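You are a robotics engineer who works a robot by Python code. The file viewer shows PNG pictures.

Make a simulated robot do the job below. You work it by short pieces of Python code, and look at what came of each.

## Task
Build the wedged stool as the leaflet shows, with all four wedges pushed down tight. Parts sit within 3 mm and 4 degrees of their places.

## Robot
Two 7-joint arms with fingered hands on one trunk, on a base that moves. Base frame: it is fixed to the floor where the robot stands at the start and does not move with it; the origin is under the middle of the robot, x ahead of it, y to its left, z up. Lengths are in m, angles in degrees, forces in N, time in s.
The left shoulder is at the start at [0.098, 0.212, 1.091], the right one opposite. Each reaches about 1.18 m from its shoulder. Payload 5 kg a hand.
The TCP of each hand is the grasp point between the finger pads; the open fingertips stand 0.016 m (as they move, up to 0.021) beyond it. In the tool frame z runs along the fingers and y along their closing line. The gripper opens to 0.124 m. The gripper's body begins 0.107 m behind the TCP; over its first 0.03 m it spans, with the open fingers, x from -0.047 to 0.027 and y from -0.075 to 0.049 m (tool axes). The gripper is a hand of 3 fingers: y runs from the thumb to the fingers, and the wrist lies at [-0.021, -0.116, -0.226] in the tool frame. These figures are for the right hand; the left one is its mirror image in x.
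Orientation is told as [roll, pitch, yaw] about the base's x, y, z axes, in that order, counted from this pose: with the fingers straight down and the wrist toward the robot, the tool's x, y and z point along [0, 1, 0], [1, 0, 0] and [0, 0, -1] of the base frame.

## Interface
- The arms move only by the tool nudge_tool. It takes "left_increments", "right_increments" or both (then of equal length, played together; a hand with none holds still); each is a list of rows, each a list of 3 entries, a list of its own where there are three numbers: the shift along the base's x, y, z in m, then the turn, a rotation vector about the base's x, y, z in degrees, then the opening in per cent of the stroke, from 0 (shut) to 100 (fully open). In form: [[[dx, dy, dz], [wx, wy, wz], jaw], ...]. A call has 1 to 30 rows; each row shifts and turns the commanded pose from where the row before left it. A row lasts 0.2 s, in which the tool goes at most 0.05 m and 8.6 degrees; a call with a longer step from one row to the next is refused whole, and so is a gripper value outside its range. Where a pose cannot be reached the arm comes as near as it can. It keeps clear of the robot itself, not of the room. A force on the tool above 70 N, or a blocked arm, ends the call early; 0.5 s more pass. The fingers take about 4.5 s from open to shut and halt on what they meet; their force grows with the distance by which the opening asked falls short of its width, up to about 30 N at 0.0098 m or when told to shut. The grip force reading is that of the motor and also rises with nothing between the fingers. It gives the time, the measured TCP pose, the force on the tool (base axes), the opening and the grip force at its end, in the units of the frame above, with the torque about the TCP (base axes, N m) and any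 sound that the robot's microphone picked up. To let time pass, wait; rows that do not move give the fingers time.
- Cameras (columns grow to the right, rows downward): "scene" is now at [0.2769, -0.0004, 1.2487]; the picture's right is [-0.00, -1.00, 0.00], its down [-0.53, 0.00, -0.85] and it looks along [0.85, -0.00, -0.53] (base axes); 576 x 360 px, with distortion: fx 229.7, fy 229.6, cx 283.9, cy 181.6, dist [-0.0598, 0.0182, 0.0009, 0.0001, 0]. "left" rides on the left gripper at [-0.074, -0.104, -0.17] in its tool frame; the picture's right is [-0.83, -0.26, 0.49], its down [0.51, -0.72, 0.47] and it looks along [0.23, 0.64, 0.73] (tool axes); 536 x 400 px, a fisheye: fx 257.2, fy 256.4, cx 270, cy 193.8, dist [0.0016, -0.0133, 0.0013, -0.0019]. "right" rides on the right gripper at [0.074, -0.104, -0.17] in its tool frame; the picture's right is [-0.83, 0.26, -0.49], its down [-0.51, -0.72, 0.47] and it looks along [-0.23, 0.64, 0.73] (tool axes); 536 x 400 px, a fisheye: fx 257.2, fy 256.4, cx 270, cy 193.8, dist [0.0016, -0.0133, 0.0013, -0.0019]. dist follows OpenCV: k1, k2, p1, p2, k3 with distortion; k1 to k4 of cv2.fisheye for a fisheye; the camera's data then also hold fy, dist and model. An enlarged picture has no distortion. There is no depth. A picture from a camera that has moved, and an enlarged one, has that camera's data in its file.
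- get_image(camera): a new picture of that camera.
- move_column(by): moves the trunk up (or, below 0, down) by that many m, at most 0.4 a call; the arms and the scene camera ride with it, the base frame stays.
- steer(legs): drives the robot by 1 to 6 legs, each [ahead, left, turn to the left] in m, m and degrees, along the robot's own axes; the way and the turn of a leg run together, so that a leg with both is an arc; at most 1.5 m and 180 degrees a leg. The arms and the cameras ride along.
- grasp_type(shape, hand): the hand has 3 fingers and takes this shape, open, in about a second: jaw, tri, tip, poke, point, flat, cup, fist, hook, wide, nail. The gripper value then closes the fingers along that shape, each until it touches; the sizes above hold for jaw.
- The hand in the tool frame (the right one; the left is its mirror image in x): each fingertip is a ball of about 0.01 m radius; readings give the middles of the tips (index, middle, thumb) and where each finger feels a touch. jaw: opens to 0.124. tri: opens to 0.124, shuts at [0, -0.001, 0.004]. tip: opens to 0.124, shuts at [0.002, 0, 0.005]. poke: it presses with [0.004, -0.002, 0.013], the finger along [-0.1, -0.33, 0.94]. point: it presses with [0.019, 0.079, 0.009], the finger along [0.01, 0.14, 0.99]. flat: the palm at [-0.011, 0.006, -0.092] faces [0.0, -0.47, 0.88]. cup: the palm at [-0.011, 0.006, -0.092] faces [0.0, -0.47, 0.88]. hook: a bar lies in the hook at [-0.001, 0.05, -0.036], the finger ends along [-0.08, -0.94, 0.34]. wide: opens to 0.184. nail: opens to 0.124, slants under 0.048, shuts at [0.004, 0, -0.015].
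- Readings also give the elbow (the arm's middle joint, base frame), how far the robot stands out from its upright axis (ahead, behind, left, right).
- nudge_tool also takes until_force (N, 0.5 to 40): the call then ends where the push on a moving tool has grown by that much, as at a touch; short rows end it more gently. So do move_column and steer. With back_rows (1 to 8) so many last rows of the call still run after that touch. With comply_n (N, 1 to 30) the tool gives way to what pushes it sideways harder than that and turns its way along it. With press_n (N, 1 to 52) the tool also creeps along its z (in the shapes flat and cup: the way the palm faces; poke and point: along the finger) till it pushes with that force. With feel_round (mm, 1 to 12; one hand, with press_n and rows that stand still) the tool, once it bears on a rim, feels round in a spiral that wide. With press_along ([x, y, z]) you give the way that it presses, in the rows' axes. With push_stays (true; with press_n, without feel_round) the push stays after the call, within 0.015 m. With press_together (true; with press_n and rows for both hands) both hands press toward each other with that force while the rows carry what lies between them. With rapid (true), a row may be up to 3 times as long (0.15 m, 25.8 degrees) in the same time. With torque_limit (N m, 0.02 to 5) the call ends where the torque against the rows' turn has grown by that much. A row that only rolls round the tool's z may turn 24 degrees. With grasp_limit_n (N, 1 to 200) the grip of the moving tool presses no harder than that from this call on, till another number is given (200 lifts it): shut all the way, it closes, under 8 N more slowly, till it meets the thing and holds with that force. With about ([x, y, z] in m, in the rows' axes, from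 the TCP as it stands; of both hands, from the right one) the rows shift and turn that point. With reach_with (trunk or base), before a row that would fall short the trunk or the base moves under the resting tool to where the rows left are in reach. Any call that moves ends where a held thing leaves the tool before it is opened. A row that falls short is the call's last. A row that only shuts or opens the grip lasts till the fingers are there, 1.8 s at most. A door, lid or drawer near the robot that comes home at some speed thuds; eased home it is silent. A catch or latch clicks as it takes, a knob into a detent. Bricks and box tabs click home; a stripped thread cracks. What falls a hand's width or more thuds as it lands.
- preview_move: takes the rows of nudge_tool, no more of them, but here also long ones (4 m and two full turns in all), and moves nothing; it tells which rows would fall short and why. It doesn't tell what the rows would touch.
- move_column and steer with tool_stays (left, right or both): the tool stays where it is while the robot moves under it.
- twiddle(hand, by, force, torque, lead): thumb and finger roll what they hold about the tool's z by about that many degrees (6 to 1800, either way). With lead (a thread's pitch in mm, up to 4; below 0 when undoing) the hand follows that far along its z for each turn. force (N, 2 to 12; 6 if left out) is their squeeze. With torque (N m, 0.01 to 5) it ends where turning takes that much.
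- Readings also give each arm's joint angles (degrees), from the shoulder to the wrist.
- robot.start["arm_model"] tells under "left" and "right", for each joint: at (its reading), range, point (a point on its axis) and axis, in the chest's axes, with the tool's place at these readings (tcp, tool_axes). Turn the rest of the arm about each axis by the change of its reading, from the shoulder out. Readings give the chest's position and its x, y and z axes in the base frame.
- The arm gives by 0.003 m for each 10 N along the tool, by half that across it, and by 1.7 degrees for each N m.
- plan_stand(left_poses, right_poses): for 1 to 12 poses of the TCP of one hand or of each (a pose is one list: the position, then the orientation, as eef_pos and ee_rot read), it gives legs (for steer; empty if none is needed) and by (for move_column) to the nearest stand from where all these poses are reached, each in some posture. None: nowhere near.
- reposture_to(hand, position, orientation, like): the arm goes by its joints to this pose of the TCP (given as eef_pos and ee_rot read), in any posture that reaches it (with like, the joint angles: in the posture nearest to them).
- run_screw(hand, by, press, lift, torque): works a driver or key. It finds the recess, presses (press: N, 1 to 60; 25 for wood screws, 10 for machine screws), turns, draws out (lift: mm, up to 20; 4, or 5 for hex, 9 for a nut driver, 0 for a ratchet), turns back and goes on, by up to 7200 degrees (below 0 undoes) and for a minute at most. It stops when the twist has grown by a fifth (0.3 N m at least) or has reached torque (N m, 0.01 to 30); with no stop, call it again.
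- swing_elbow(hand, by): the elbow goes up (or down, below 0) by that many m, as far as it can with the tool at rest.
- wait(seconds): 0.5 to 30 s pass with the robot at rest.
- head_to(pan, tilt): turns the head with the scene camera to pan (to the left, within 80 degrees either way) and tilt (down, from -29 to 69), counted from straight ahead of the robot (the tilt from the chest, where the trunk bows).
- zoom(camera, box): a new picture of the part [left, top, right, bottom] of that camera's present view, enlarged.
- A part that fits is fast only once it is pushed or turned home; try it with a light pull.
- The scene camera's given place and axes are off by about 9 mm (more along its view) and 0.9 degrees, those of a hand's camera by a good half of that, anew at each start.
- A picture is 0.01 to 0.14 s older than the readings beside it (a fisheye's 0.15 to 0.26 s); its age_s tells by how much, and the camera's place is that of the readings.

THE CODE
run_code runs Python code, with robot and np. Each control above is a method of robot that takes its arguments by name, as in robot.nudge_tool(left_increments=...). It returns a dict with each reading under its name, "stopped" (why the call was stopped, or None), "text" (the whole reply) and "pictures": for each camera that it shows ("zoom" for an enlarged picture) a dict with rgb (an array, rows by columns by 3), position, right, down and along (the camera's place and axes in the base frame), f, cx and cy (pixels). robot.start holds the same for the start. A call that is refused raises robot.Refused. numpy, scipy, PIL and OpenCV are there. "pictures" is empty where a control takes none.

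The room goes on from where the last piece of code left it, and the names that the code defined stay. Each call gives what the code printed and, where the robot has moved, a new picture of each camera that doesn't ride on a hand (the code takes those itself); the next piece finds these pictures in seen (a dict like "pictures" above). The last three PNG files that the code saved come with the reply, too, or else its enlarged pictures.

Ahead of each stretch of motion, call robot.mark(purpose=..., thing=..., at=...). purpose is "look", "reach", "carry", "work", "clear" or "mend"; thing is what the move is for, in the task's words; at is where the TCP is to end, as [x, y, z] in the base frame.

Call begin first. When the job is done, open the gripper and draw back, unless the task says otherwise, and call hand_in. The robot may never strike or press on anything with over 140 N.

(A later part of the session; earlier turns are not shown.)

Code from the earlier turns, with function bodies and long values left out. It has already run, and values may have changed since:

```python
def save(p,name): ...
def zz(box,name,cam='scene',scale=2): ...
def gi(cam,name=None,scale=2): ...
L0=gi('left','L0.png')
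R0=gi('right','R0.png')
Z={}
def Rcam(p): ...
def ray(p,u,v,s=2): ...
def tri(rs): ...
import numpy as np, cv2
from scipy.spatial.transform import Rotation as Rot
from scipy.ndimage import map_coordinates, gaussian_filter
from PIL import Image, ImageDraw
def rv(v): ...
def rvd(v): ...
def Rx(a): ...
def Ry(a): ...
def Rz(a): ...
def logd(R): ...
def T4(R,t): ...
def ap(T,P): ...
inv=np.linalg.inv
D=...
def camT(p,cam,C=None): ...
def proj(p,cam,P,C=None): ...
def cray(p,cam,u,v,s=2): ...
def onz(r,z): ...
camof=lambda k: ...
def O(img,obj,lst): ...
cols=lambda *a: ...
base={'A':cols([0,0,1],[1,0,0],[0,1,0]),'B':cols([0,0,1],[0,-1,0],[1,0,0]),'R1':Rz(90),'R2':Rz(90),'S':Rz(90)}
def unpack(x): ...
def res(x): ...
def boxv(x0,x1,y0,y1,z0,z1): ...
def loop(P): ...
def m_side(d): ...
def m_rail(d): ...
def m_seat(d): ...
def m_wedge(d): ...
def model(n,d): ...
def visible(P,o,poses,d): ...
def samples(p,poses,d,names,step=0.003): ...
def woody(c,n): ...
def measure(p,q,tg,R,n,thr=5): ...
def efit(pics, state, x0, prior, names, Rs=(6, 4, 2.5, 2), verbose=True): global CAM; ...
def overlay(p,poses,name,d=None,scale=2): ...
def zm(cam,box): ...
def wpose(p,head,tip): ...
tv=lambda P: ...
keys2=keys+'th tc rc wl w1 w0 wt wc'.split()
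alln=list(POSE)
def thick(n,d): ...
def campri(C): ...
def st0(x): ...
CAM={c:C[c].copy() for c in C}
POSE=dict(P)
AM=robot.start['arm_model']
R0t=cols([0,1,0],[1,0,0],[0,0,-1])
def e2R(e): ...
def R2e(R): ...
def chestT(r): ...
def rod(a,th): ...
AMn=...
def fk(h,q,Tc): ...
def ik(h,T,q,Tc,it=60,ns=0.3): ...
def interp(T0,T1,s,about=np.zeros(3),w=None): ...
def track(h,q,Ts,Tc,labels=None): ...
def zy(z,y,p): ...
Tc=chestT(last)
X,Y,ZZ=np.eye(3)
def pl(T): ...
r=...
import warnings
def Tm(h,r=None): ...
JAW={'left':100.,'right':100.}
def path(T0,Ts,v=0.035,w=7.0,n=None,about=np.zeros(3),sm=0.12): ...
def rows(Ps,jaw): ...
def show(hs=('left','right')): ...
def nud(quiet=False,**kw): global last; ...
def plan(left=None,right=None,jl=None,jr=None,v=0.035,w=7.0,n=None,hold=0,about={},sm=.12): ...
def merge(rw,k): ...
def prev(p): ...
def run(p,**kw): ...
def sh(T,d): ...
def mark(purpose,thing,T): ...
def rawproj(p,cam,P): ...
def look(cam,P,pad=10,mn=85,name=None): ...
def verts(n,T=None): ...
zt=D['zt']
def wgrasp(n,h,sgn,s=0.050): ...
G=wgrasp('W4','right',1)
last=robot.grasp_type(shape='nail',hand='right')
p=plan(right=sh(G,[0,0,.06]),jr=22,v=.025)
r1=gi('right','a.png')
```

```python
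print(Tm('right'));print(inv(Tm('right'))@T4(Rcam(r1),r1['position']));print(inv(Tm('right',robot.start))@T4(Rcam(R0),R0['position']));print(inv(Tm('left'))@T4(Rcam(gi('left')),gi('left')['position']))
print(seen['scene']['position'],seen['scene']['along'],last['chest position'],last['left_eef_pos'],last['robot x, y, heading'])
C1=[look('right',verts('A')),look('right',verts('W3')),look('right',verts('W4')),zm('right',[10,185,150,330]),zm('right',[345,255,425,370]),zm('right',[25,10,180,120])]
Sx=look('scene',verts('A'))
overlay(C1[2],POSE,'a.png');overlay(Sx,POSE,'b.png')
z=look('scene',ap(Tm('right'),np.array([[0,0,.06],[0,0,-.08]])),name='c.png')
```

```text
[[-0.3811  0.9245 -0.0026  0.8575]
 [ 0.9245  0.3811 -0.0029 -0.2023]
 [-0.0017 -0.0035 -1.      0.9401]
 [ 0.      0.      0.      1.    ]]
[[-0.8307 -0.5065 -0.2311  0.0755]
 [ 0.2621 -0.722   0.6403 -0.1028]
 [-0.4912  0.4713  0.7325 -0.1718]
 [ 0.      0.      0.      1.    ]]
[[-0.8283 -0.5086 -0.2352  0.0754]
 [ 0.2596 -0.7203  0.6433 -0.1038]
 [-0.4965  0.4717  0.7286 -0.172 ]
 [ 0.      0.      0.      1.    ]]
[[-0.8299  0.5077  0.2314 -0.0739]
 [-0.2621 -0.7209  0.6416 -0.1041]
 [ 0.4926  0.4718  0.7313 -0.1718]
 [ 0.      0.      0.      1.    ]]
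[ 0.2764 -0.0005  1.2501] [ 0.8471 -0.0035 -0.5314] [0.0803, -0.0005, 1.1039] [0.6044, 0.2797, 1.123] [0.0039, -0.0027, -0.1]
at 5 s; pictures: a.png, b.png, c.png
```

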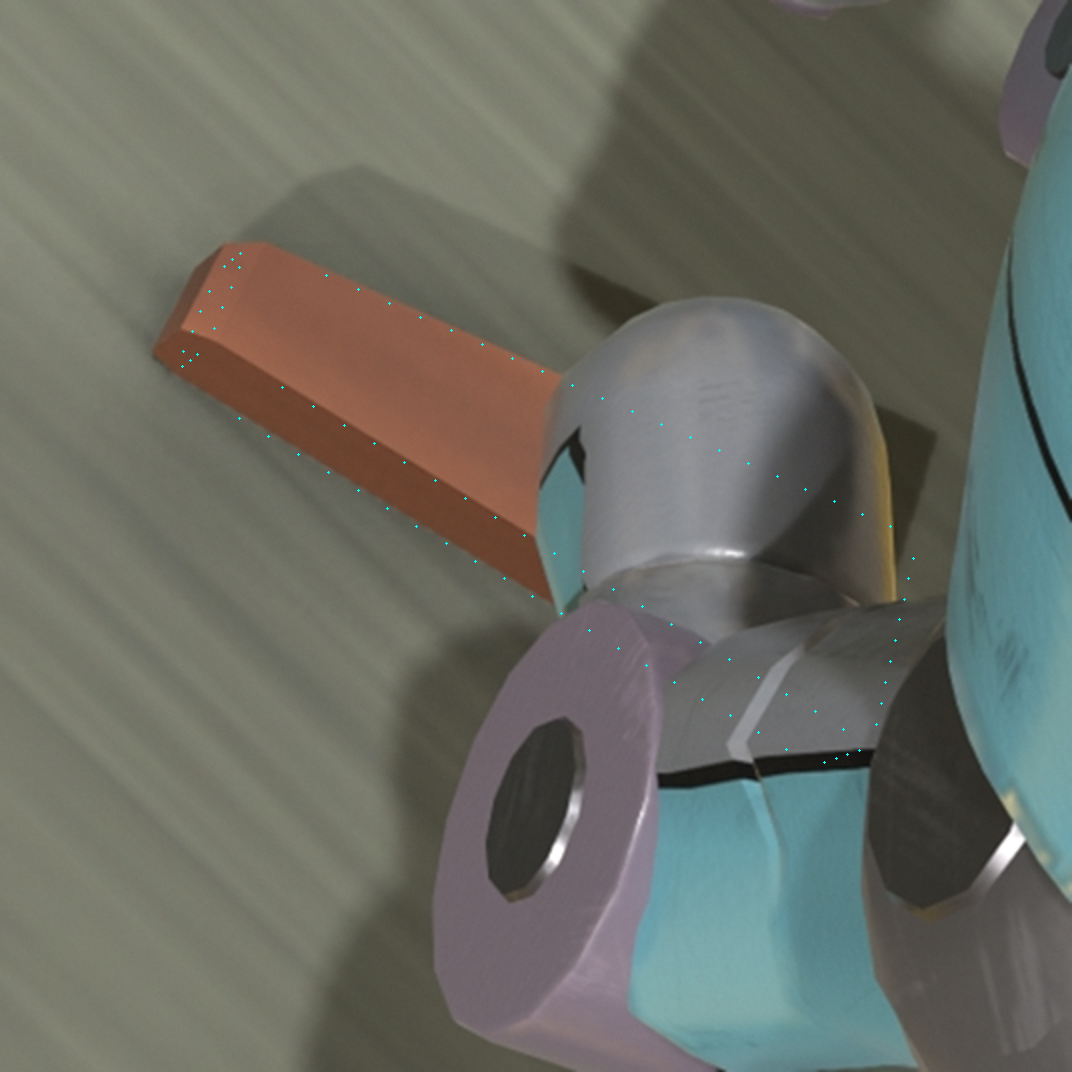

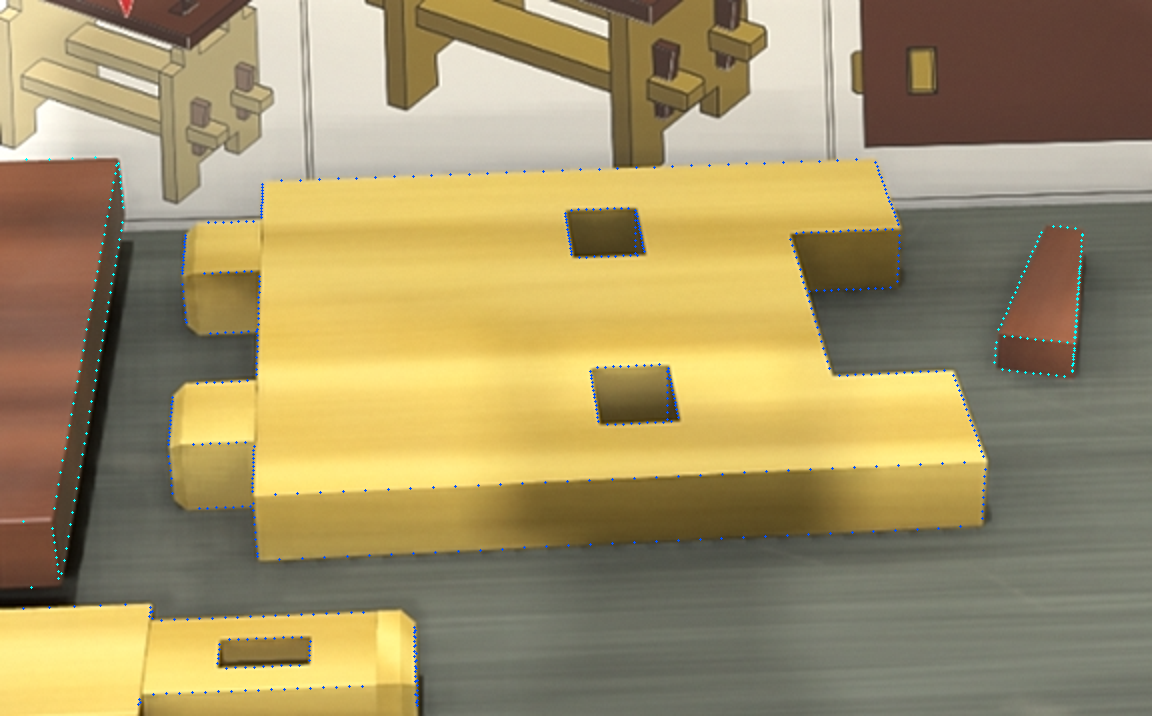

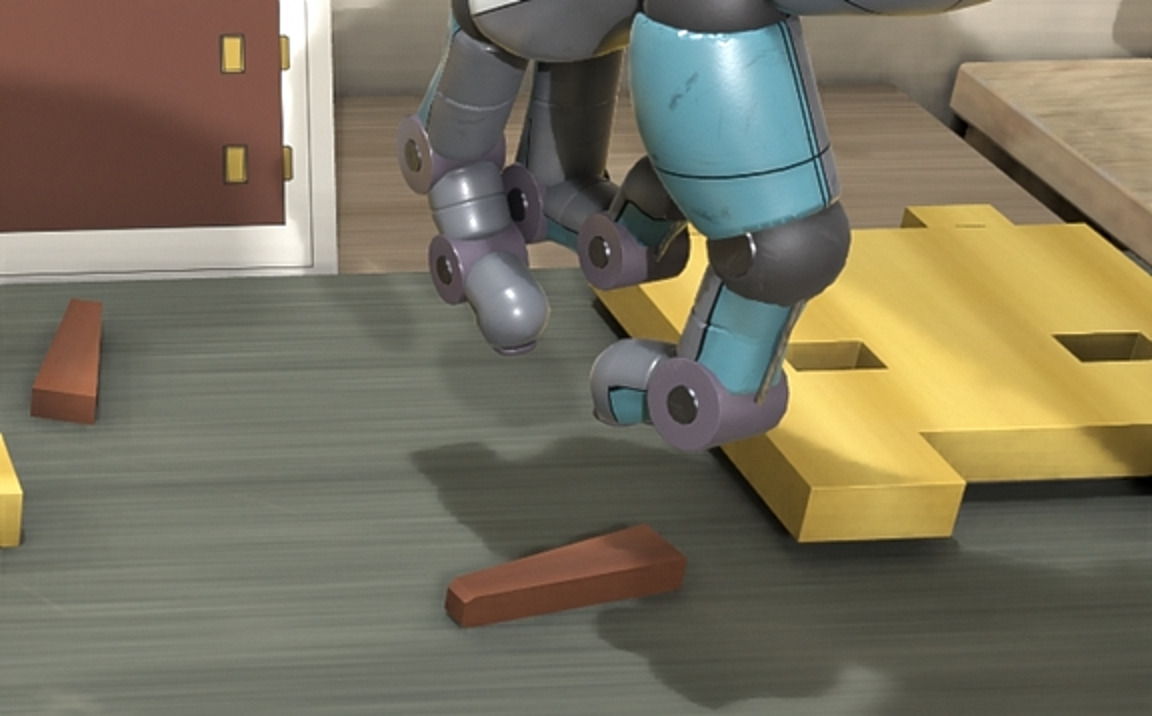

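```python
MS={'left':[inv(Tm('left',robot.start))@T4(Rcam(L0),L0['position'])],'right':[inv(Tm('right',robot.start))@T4(Rcam(R0),R0['position']),inv(Tm('right'))@T4(Rcam(r1),r1['position'])]}
for p in Z.values(): p['objs']=list(alln)
for p in C1: p['objs']=list(alln)
C1[2]['mask']=[[(530,250),(1072,0),(1072,1072),(420,1072)]]
CAL=list(Z.values())+C1
POSE0=dict(POSE)
ZT=[]
def calib(Rs=(8,4,2,2)):
    global CAM,zt
    def st(x):
        d=dict(D);d.update(zip(keys2,x[:len(keys2)]));i=len(keys2)
        C={c:x[i+6*j:i+6*j+6] for j,c in enumerate(('scene','left','right'))};i+=18;P={}
        for n in alln:
            a=x[i:i+3];i+=3;T=POSE0[n];P[n]=T4(rv([0,0,a[2]])@T[:3,:3],[T[0,3]+a[0],T[1,3]+a[1],d['zt']+thick(n,d)/2])
            if n in 'BS': P[n][2,3]+=x[i];i+=1
        return d,C,(lambda p:P if p is None else {n:P[n] for n in p['objs']})
    x0=np.r_[[D[k] for k in keys2],np.concatenate([CAM[c] for c in ('scene','left','right')]),np.concatenate([[0,0,0]+([POSE0[n][2,3]-D['zt']-thick(n,D)/2] if n in 'BS' else []) for n in alln])]
    x=efit(CAL,st,x0,lambda x:np.r_[campri(st(x)[1])*2,(x-x0)[:len(keys2)]/0.01,[(st(x)[0]['zt']-z)/s*2 for z,s in ZT]],alln,Rs=Rs)
    d,C,pf=st(x);print({k:round(float(d[k])*1000,1) for k in keys2})
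    for c in C:print(c,C[c][:3]*1000,np.degrees(C[c][3:]))
    print('sd',efit.sd[len(keys2):len(keys2)+18]*1000)
    P=pf(None)
    for n in P:
        print(n,P[n][:3,3],(P[n][:3,3]-POSE0[n][:3,3])*1000)
        if n in POSE and POSE[n] is POSE0[n]: POSE[n]=P[n]
        POSE0[n]=P[n]
    D.update({k:float(d[k]) for k in keys2});CAM={c:C[c].copy() for c in C};zt=D['zt']
for n in 'BS':
    R=POSE0[n][:3,:3]@base[n].T;POSE0[n][:3,:3]=Rz(logd(R)[2])@base[n]
calib((12,6,3,2,2))
overlay(C1[2],POSE,'a.png');overlay(C1[3],POSE,'b.png');overlay(C1[4],POSE,'c.png')
```

```text
fit: s/A n37 0.18 s/R1 n205 0.34 s/S n330 0.24 s/W2 n16 0.27 s/A n318 0.15 s/R1 n89 0.14 s/S n39 0.29 s/W3 n74 0.12 s/B n361 0.17 s/W4 n70 0.21 s/R1 n148 0.16 s/S n99 0.24 s/W1 n68 0.17 s/A n80 0.18 s/R1 n138 0.15 s/R2 n76 0.12 s/S n25 0.44 s/W2 n68 0.20 s/A n46 0.12 s/B n144 0.11 s/R2 n276 0.24 s/W3 n12 0.27 s/W4 n70 0.13 l/A n391 0.13 l/R1 n82 0.09 l/S n97 0.12 l/W3 n59 0.31 l/A n173 0.09 l/R1 n258 0.15 l/S n203 0.10 l/W1 n50 0.24 l/W2 n69 0.06 l/A n191 0.14 l/R1 n97 0.28 l/S n205 0.11 r/A n379 0.13 r/R1 n86 0.24 r/S n130 0.23 r/W3 n74 0.33 r/A n49 0.07 r/R1 n10 0.08 r/R2 n256 0.13 r/W3 n21 0.11 r/W4 n68 0.16 r/B n317 0.24 r/R2 n60 0.35 r/W3 n53 0.13 r/W4 n70 0.25 l/R1 n66 0.17 l/W1 n67 0.22 l/R1 n35 0.10 l/W2 n51 0.11 l/A n10 0.17 l/B n367 0.09 l/R2 n113 0.17 l/W3 n73 0.14 l/W4 n67 0.08 l/A n382 0.18 l/B n368 0.08 l/R1 n68 0.26 l/R2 n271 0.11 l/S n80 0.08 l/W3 n73 0.14 l/W4 n68 0.13 r/A n379 0.22 r/R1 n276 0.19 r/S n358 0.19 r/W1 n61 0.14 r/W2 n69 0.25 r/W3 n72 0.18 r/A n200 0.19 r/R1 n170 0.17 r/S n356 0.22 r/W1 n61 0.13 r/A n371 0.16 r/R1 n13 0.21 r/S n129 0.24 r/W3 n65 0.08 r/A n83 0.27 r/W3 n64 0.21 r/W4 n28 0.22 r/R2 n210 0.23 r/W4 n34 0.13 r/B n169 0.25 r/A n156 0.20 r/R1 n261 0.22 r/S n344 0.15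 r/W2 n53 0.21
{'W': 169.7, 'H': 169.5, 'T': 17.4, 'hy': 44.8, 'hz': 78.8, 'hw': 28.8, 'hh': 19.0, 'nw': 39.9, 'nh': 29.8, 'ty': 44.9, 'tw': 30.3, 'L': 156.8, 'Ls': 100.5, 'Wr': 41.8, 'Tr': 17.5, 'Wt': 28.2, 's0': 115.9, 's1': 134.8, 'ws': 10.8, 'rcl': 7.9, 'SL': 149.6, 'SW': 94.7, 'ST': 16.9, 'sx': 109.8, 'sy': 44.8, 'shx': 19.5, 'shy': 30.6, 'zt': 871.3, 'th': 20.1, 'tc': 1.6, 'rc': 1.8, 'wl': 70.1, 'w1': 20.0, 'w0': 10.0, 'wt': 9.8, 'wc': 1.4}
scene [-1.3519  6.8928 -9.1245] [ 0.1532 -0.2619 -0.6368]
left [-4.8984  2.405   0.8923] [-0.7151  0.7068  0.3223]
right [ 1.072   2.8101 -0.9469] [ 0.257  -0.1664 -0.0889]
sd [0.303  0.9624 0.7254 0.1971 1.2098 0.7577 0.5958 0.5345 0.8126 0.7291 0.6981 1.0548 0.5556 0.8747 0.9567 0.7117 0.6795 1.0442]
A [ 0.9749 -0.0567  0.88  ] [ 5.4824  1.4864 -8.5308]
B [ 0.8906 -0.3689  0.888 ] [ 4.1165 -3.8952 -8.2892]
R1 [0.7968 0.2167 0.88  ] [ 2.3783  6.3246 -8.4651]
R2 [ 0.7199 -0.1786  0.88  ] [ 1.2141 -0.8818 -8.4651]
S [0.9224 0.2986 0.892 ] [ 4.4864  7.8423 -8.3933]
W1 [0.7295 0.3274 0.8762] [ 1.0821  8.4287 -8.5698]
W2 [0.7425 0.1164 0.8762] [ 1.5019  4.4696 -8.5698]
W3 [ 0.9665 -0.0848  0.8762] [ 5.2456  0.9836 -8.5698]
W4 [ 0.8804 -0.246   0.8762] [ 4.0021 -1.8729 -8.5698]
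at 5 s; pictures: a.png, b.png, c.png
```

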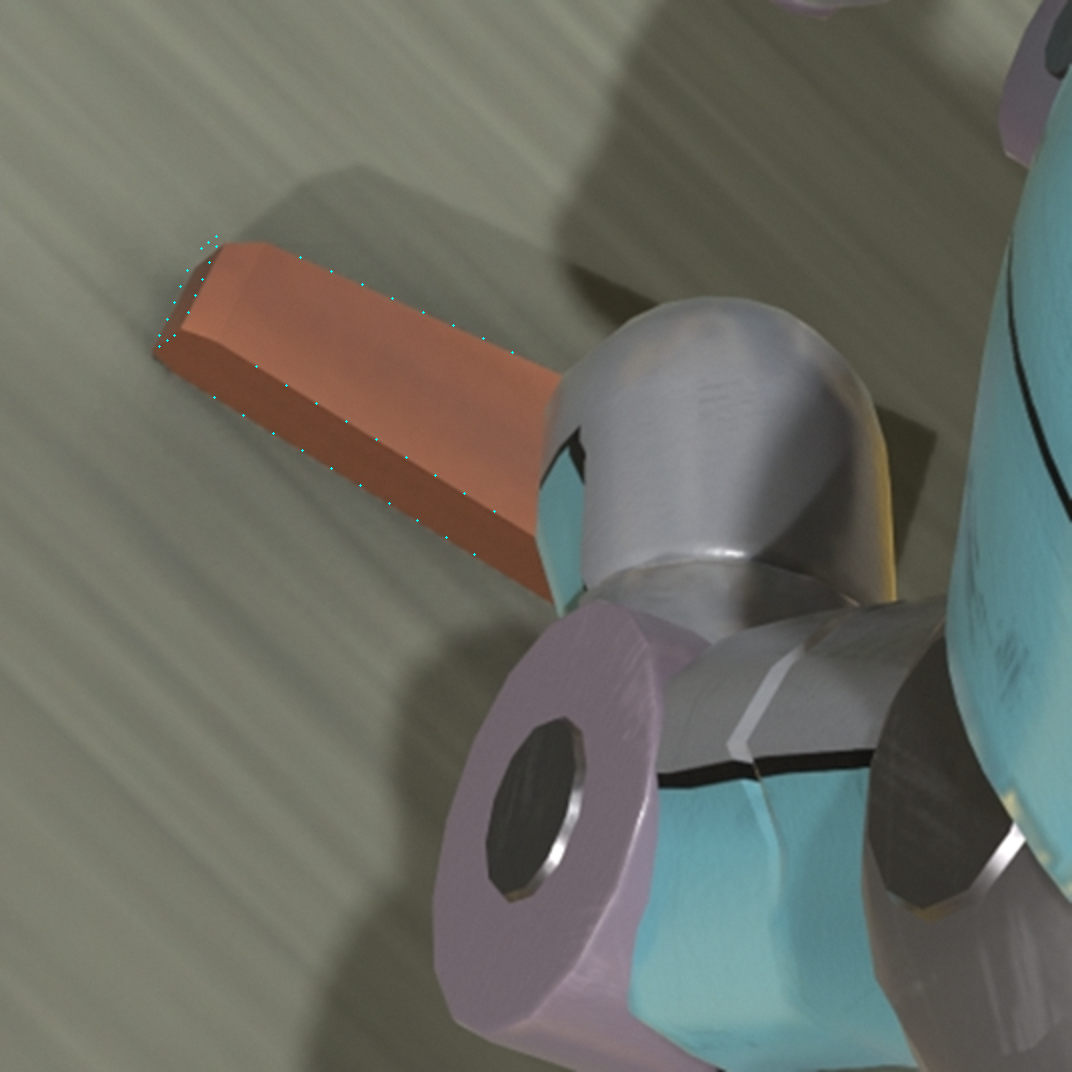

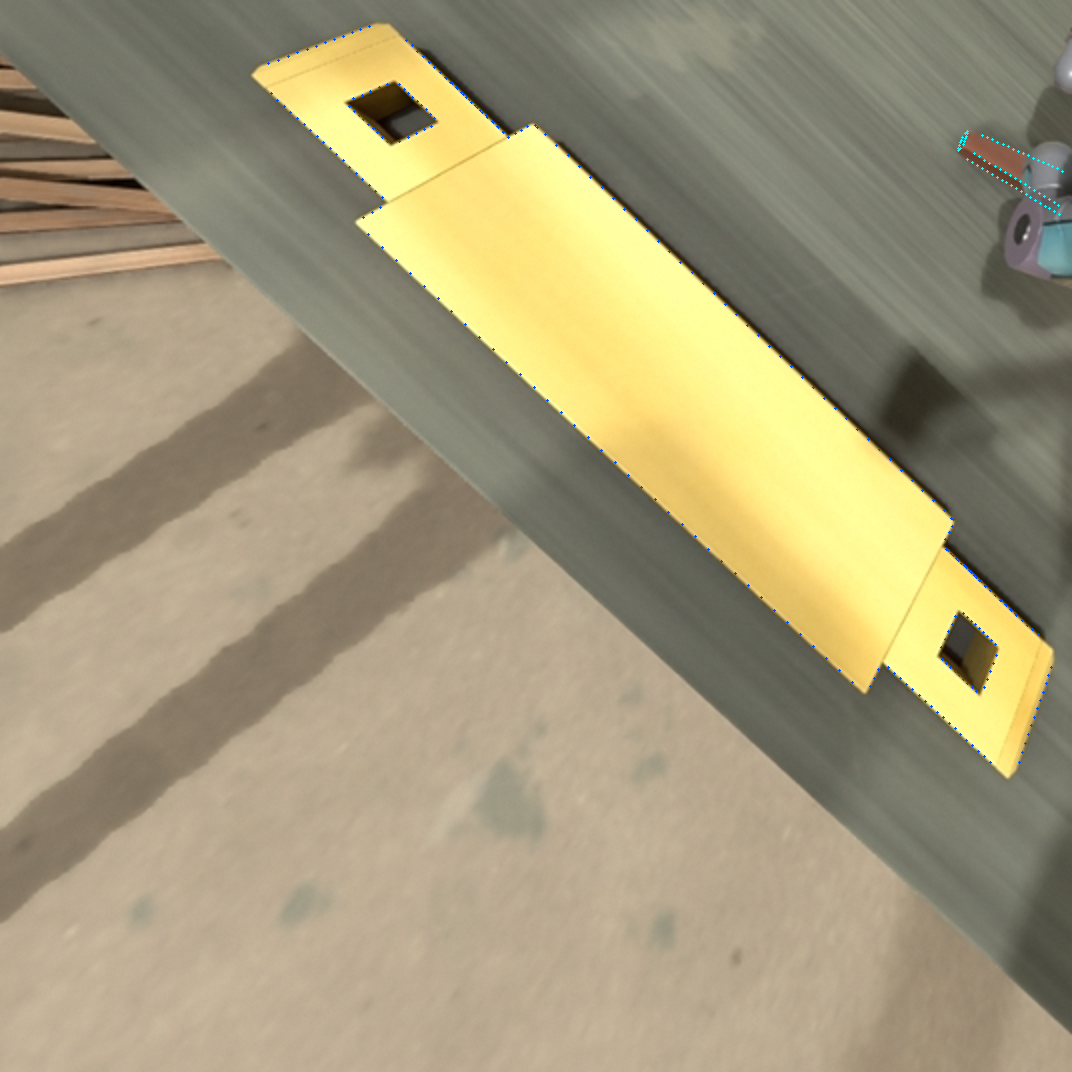

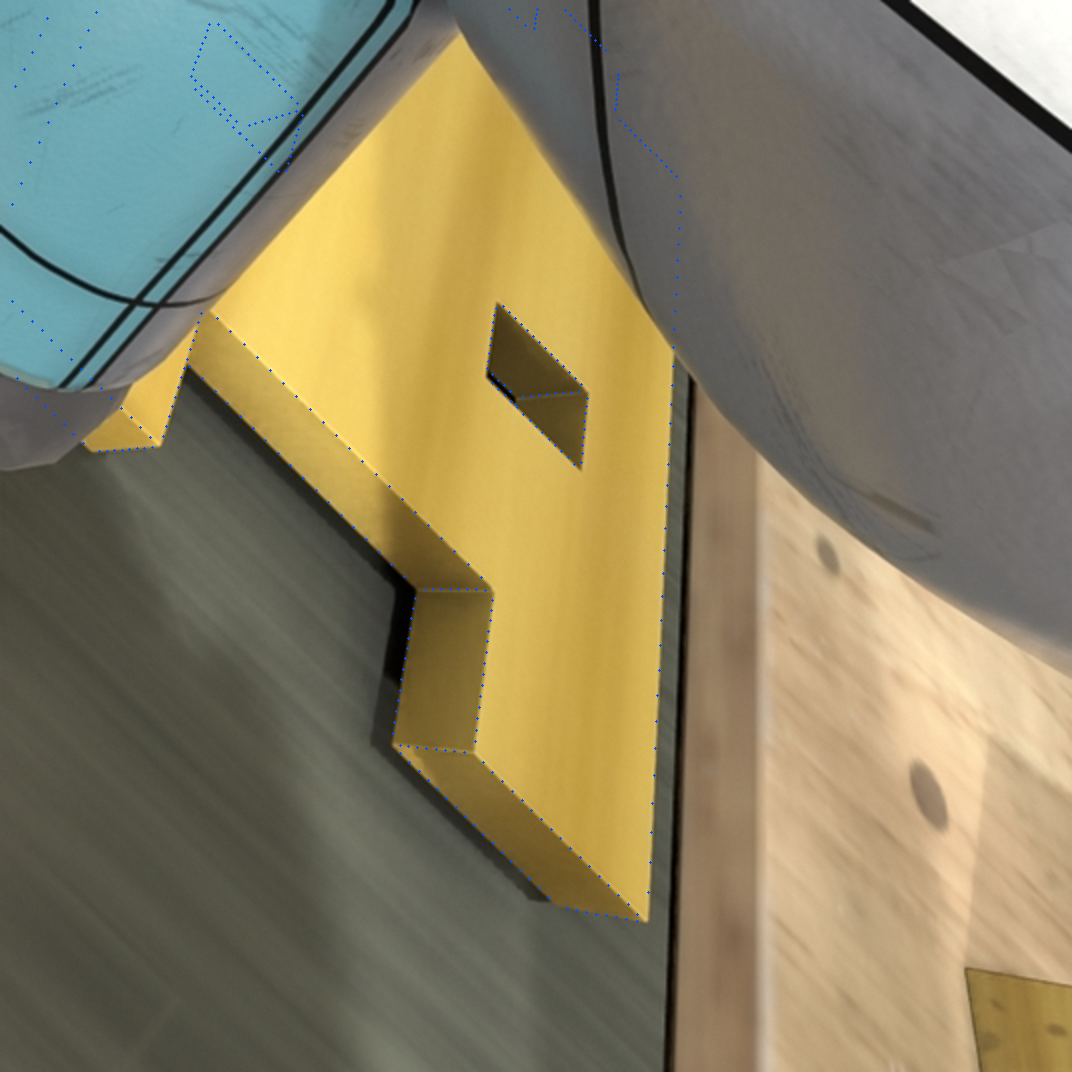

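```python
G=wgrasp('W4','right',1,0.047)
mark('reach','wedge that lies on the building place',G)
run(plan(right=[sh(G,[0,0,.03]),sh(G,[0,0,.005])],v=.02))
still=lambda h,n=1,j=None:[[[0,0,0],[0,0,0],JAW[h] if j is None else j]]*n
nud(right_increments=still('right',4),press_n=3);print(last['right_fingertips'])
z=look('scene',verts('W4'),name='a.png');z=look('right',verts('W4'),name='b.png')
```

```text
right p [0.8649, -0.2042, 0.8772] e [-0.3, -0.2, 22.8] F [-0.2, -0.2, 0.0] M [-0.03, -0.01, 0.0] gap 0.0271 gf 0.1 q [104.0, 46.0, -57.0, 96.0, -117.0, 73.0, -160.0] elb [0.433, -0.535, 0.9768]
t 6.3 stopped: None | right joints allow a turn about the tool's z of: [340.0, -10.0]
right p [0.8653, -0.2033, 0.8721] e [-0.3, -0.2, 22.8] F [0.0, -0.3, 0.4] M [0.02, 0.02, -0.01] gap 0.0271 gf 0.1 q [103.0, 46.0, -57.0, 96.0, -117.0, 72.0, -160.0] elb [0.4339, -0.5331, 0.9744]
t 7.4 stopped: None | left_mean force: [-0.2, -0.23, 0.07] | right_mean force: [-0.42, 0.06, -0.37] | right joints allow a turn about the tool's z of: [340.0, -10.0]
[[0.0047, 0.0246, -0.0138], [-0.0134, -0.004, -0.0567], [0.0027, -0.025, -0.0158]]
at 7 s; pictures: scene, a.png, b.png
```

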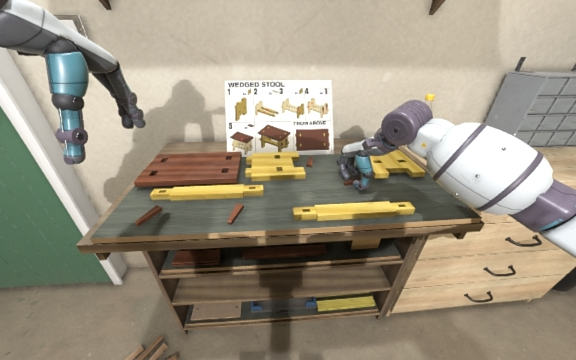

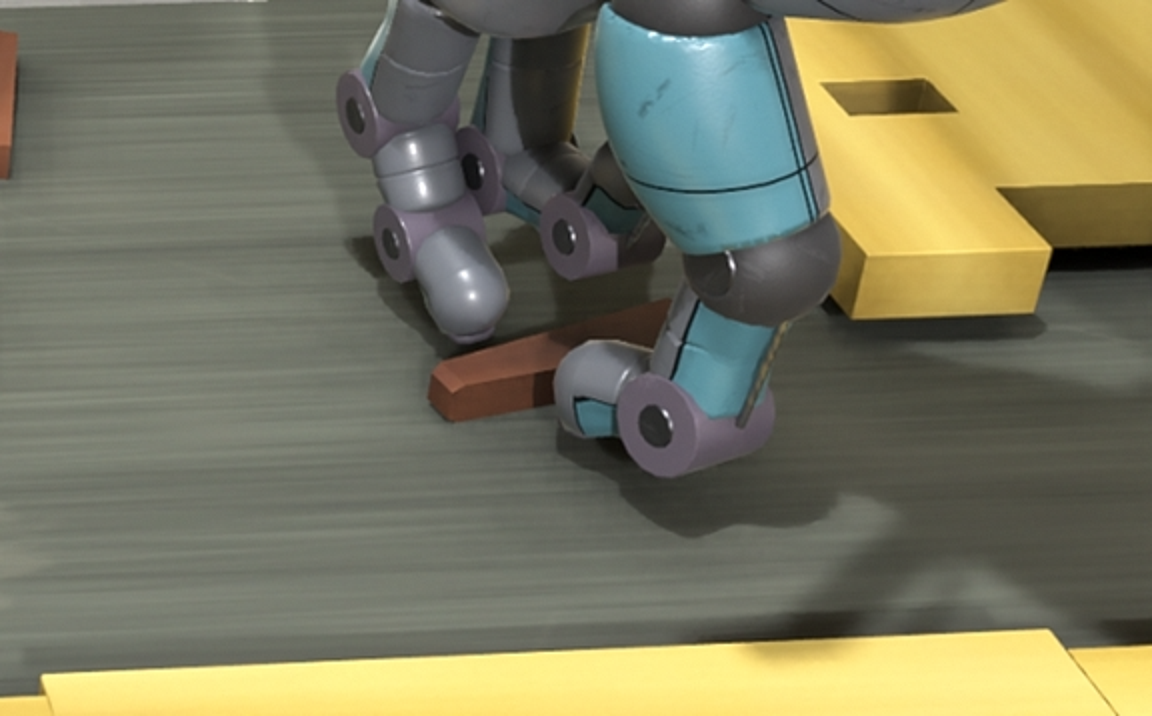

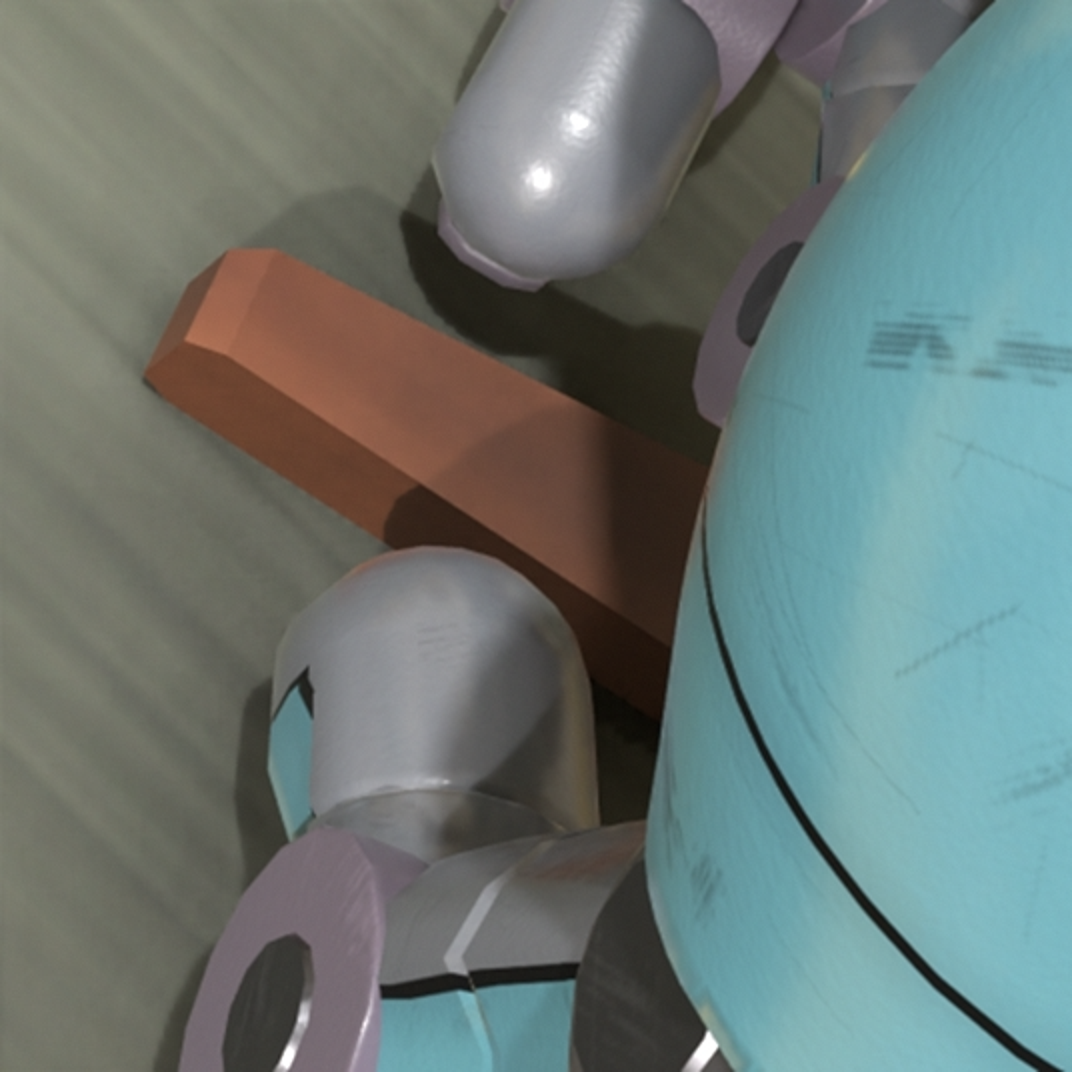

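```python
nud(right_increments=still('right',6),press_n=3);print(last['right_fingertips'])
if last['right_mean force'][2]>0.8 or last['right_contact_force'][2]>1.8:
    C2=[look('right',verts('A')),zm('right',[10,185,150,330])]
    for p in C2:p['objs']=[n for n in alln if n!='W4']
    nud(right_increments=still('right',2,0),press_n=3,grasp_limit_n=5);print(last['right_fingertips'])
    z=look('scene',verts('W4'),name='a.png');z=look('right',verts('W4'),name='b.png')
```

```text
right p [0.8651, -0.2037, 0.8668] e [-0.4, -0.4, 23.0] F [0.2, -0.4, 2.2] M [0.0, -0.01, -0.01] gap 0.0275 gf 0.1 q [103.0, 46.0, -57.0, 96.0, -118.0, 72.0, -160.0] elb [0.4313, -0.5328, 0.9706]
t 8.8 stopped: None | left_mean force: [0.01, 0.0, 0.07] | right_mean force: [0.02, 0.04, 0.1] | right_touch: [[0.0097, 0.0176, -0.0034], -, -] | right joints allow a turn about the tool's z of: [340.0, -10.0]
[[0.0047, 0.0246, -0.0138], [-0.0134, -0.004, -0.0567], [0.0027, -0.025, -0.0158]]
right p [0.8652, -0.2051, 0.8652] e [-0.3, -0.4, 23.0] F [1.7, -0.2, 2.1] M [0.02, -0.02, 0.01] gap 0.0085 gf 5.2 q [103.0, 46.0, -57.0, 96.0, -118.0, 72.0, -160.0] elb [0.4298, -0.5329, 0.9739]
t 10.7 stopped: None | left_mean force: [-0.03, -0.09, -0.23] | right_mean force: [0.43, 0.6, 2.01] | right_touch: [[0.0059, 0.0051, -0.0098], -, [0.0035, -0.0087, -0.016]] | right joints allow a turn about the tool's z of: [340.0, -10.0]
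[[0.0056, 0.0118, -0.0154], [-0.0121, -0.0047, -0.066], [0.0027, -0.0176, -0.017]]
at 11 s; pictures: scene, a.png, b.png
```

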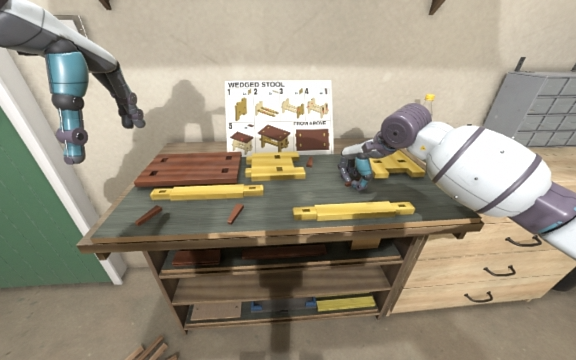

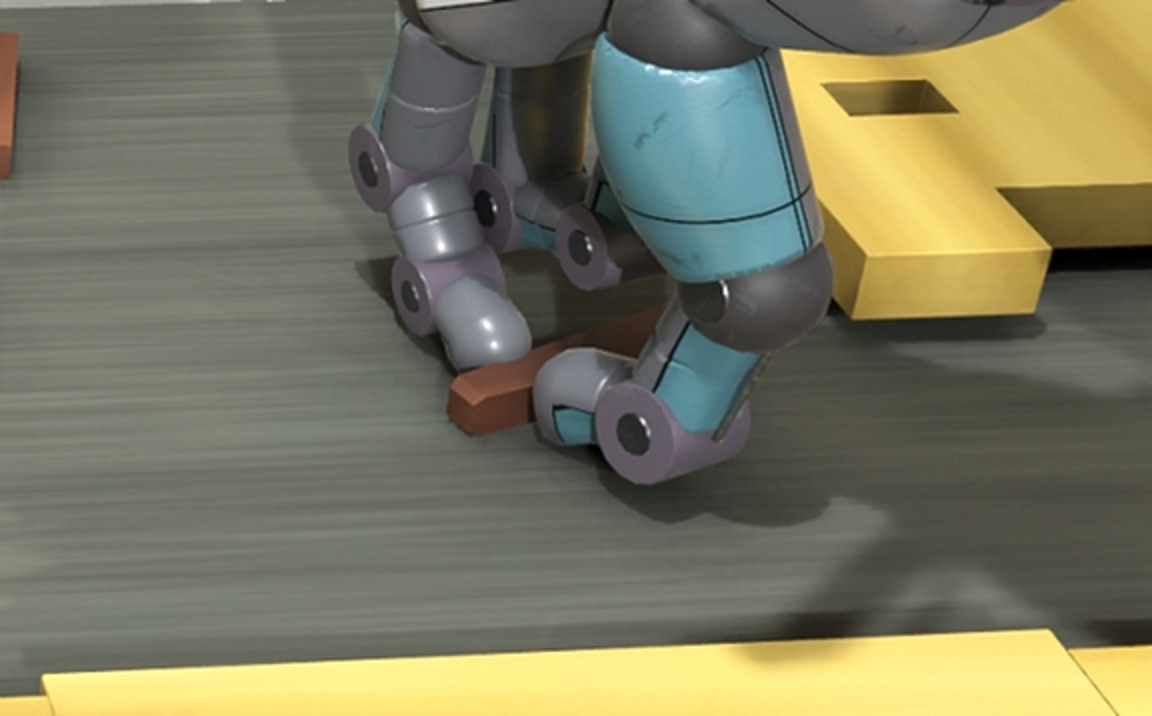

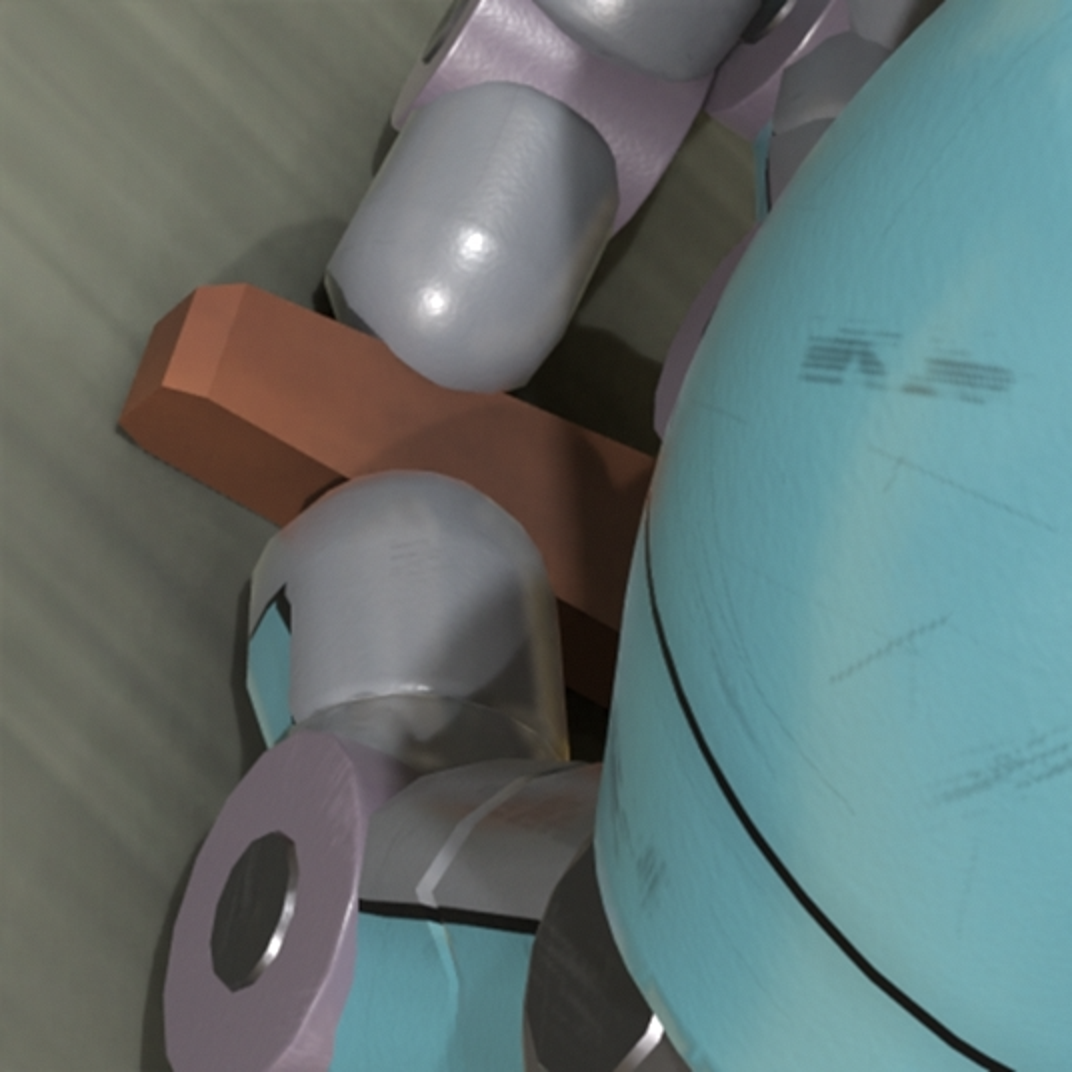

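```python
ZT=[(0.8702,0.0005)]
T0=Tm('right');G2=T0.copy();G2[:3,3]=[0.795,-0.39,0.8672]
mark('carry','wedge, off the building place',G2)
run(plan(right=[sh(T0,[0,0,.028]),sh(G2,[0.0,0.0,.028]),sh(G2,[0,0,.012])],v=.022))
TW=Tm('right')@inv(T0)@POSE['W4']
z=look('scene',verts('W4',TW));overlay(z,{'W4':TW},'a.png');z=look('right',verts('W4',TW));overlay(z,{'W4':TW},'b.png')
```

```text
right p [0.7951, -0.3901, 0.8779] e [-0.1, 0.1, 23.0] F [0.3, -1.1, -0.1] M [0.02, 0.0, -0.01] gap 0.0011 gf 0.0 q [99.0, 66.0, -54.0, 100.0, -104.0, 66.0, -173.0] elb [0.3027, -0.6351, 1.011]
t 14.0 stopped: stopped in row 14 (right hand): the held thing left the tool; the commanded pose is now the measured one | right joints allow a turn about the tool's z of: [350.0, 0.0] | stopped in row 14 (right hand): the held thing left the tool; the commanded pose is now the measured one
at 14 s; pictures: scene, a.png, b.png
```

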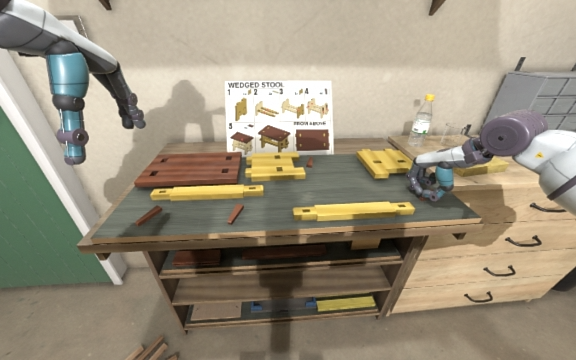

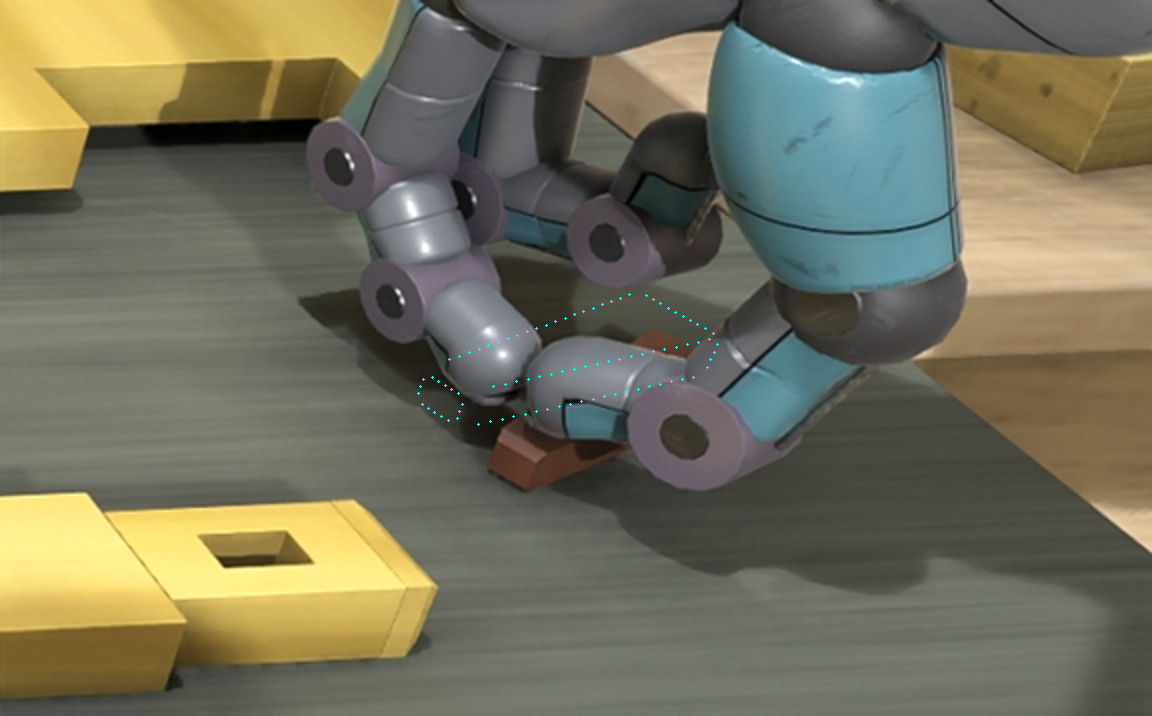

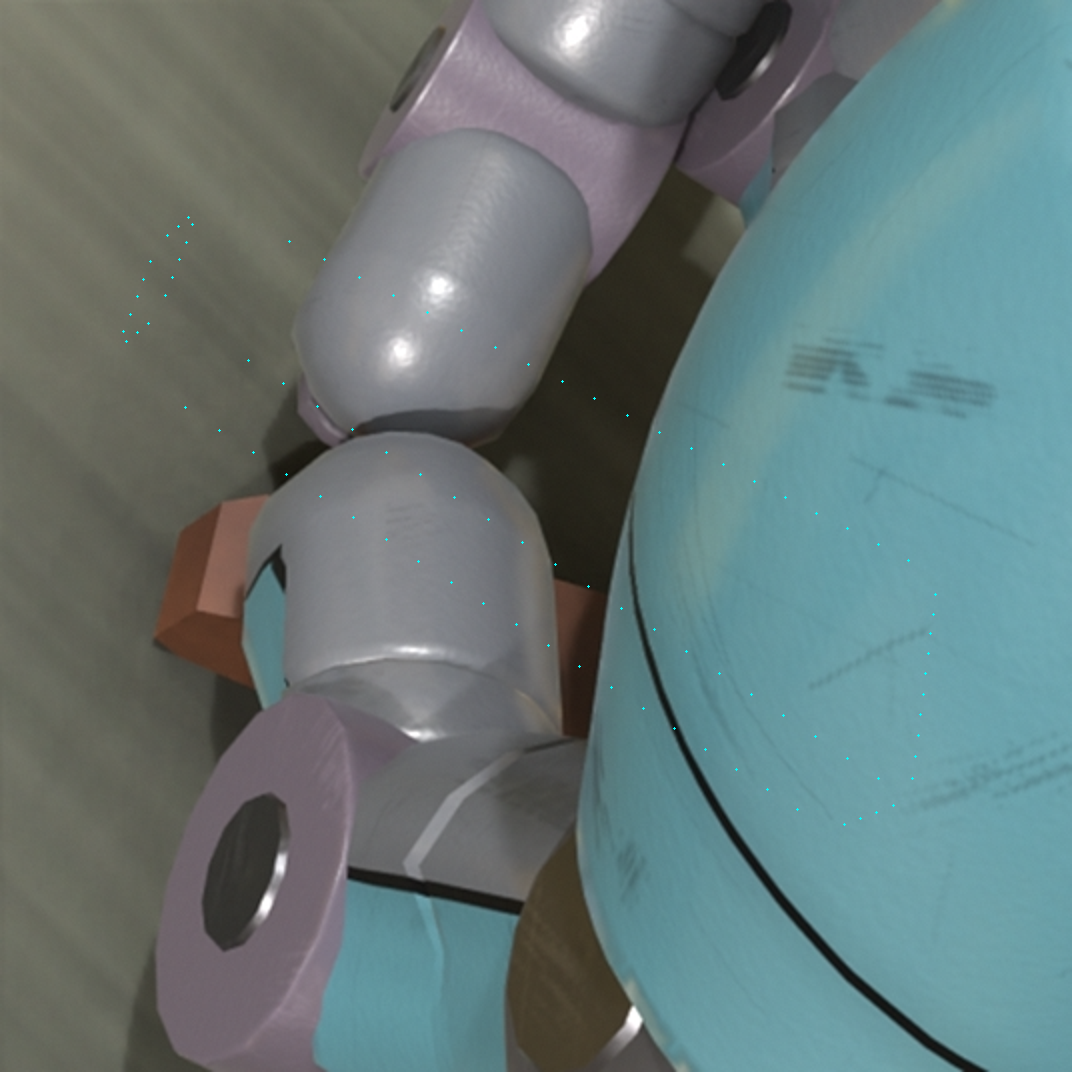

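```python
T0=Tm('right');POSE['W4']=T4(Rz(10)@POSE['W4'][:3,:3],[TW[0,3]+.006,TW[1,3]-.005,POSE['W4'][2,3]])
T1=T4(e2R([0,0,15]),[.79,-.33,.96]);mark('clear','wedge',T1)
run(plan(right=[sh(T0,[0,0,.04]),T1]),grasp_limit_n=200,quiet=True)
GR1=POSE['R1']@zy(-ZZ,-Y,[-.1215,0,0]);GR1[2,3]=.8702+.02;print(R2e(GR1[:3,:3]),GR1[:3,3])
mark('reach','first rail',GR1)
last=robot.grasp_type(shape='jaw',hand='right');JAW['right']=100
p=plan(right=[sh(GR1,[0,-.06,.075]),sh(GR1,[0,0,.045])],jr=32,v=.03);prev(p);run(p);print(last['right_fingertips'])
r1=gi('right','a.png');MS['right'].append(inv(Tm('right'))@T4(Rcam(r1),r1['position']))
z=look('scene',verts('W4'));overlay(z,POSE,'b.png');zW4=z
```

```text
Traceback (most recent call last):
  File "code20", line 4, in <module>
    run(plan(right=[sh(T0,[0,0,.04]),T1]),grasp_limit_n=200,quiet=True)
    ~~~^^^^^^^^^^^^^^^^^^^^^^^^^^^^^^^^^^^^^^^^^^^^^^^^^^^^^^^^^^^^^^^^
  File "code14", line 53, in run
    nud(quiet=i+30<n,**{a:b[i:i+30] for a,b in p.items()},**kw)
    ~~~^^^^^^^^^^^^^^^^^^^^^^^^^^^^^^^^^^^^^^^^^^^^^^^^^^^^^^^^
TypeError: nud() got multiple values for keyword argument 'quiet'
at 14 s; pictures: none, as the robot has not moved
```

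```python
def run(p,quiet=False,**kw):
    n=len(next(iter(p.values())))
    for i in range(0,n,30):
        nud(quiet=quiet or i+30<n,**{a:b[i:i+30] for a,b in p.items()},**kw)
        if last['stopped']:break
    return last
run(plan(right=[sh(T0,[0,0,.04]),T1],jr=12),grasp_limit_n=200,quiet=True)
GR1=POSE['R1']@zy(-ZZ,-Y,[-.1215,0,0]);GR1[2,3]=.8702+.02;print(R2e(GR1[:3,:3]),GR1[:3,3])
mark('reach','first rail',GR1)
last=robot.grasp_type(shape='jaw',hand='right');JAW['right']=100
p=plan(right=[sh(GR1,[0,-.06,.075]),sh(GR1,[0,0,.045])],jr=32,v=.03);prev(p);run(p);print(last['right_fingertips'])
r1=gi('right','a.png');MS['right'].append(inv(Tm('right'))@T4(Rcam(r1),r1['position']))
z=look('scene',verts('W4'));overlay(z,POSE,'b.png');zW4=z
```

```text
[0.     0.     4.9458] [0.8072 0.0957 0.8902]
17 rows; preview: every row is in reach
right fingertips at the last pose, as now bent (base frame): [[0.874, 0.111, 0.93], [0.874, 0.086, 0.929], [0.736, 0.093, 0.932]]
right p [0.8061, 0.0987, 0.9349] e [-0.1, -0.1, 4.5] F [-0.2, 0.0, 0.6] M [-0.02, -0.01, -0.02] gap 0.0394 gf 0.1 q [116.0, 18.0, -69.0, 98.0, -133.0, 94.0, -116.0] elb [0.5555, -0.3335, 1.0237]
t 20.5 stopped: None | right joints allow a turn about the tool's z of: [310.0, -50.0]
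[[0.0074, 0.0297, 0.0051], [-0.0159, 0.0296, 0.0045], [-0.0002, -0.0311, 0.0046]]
at 21 s; pictures: scene, a.png, b.png
```

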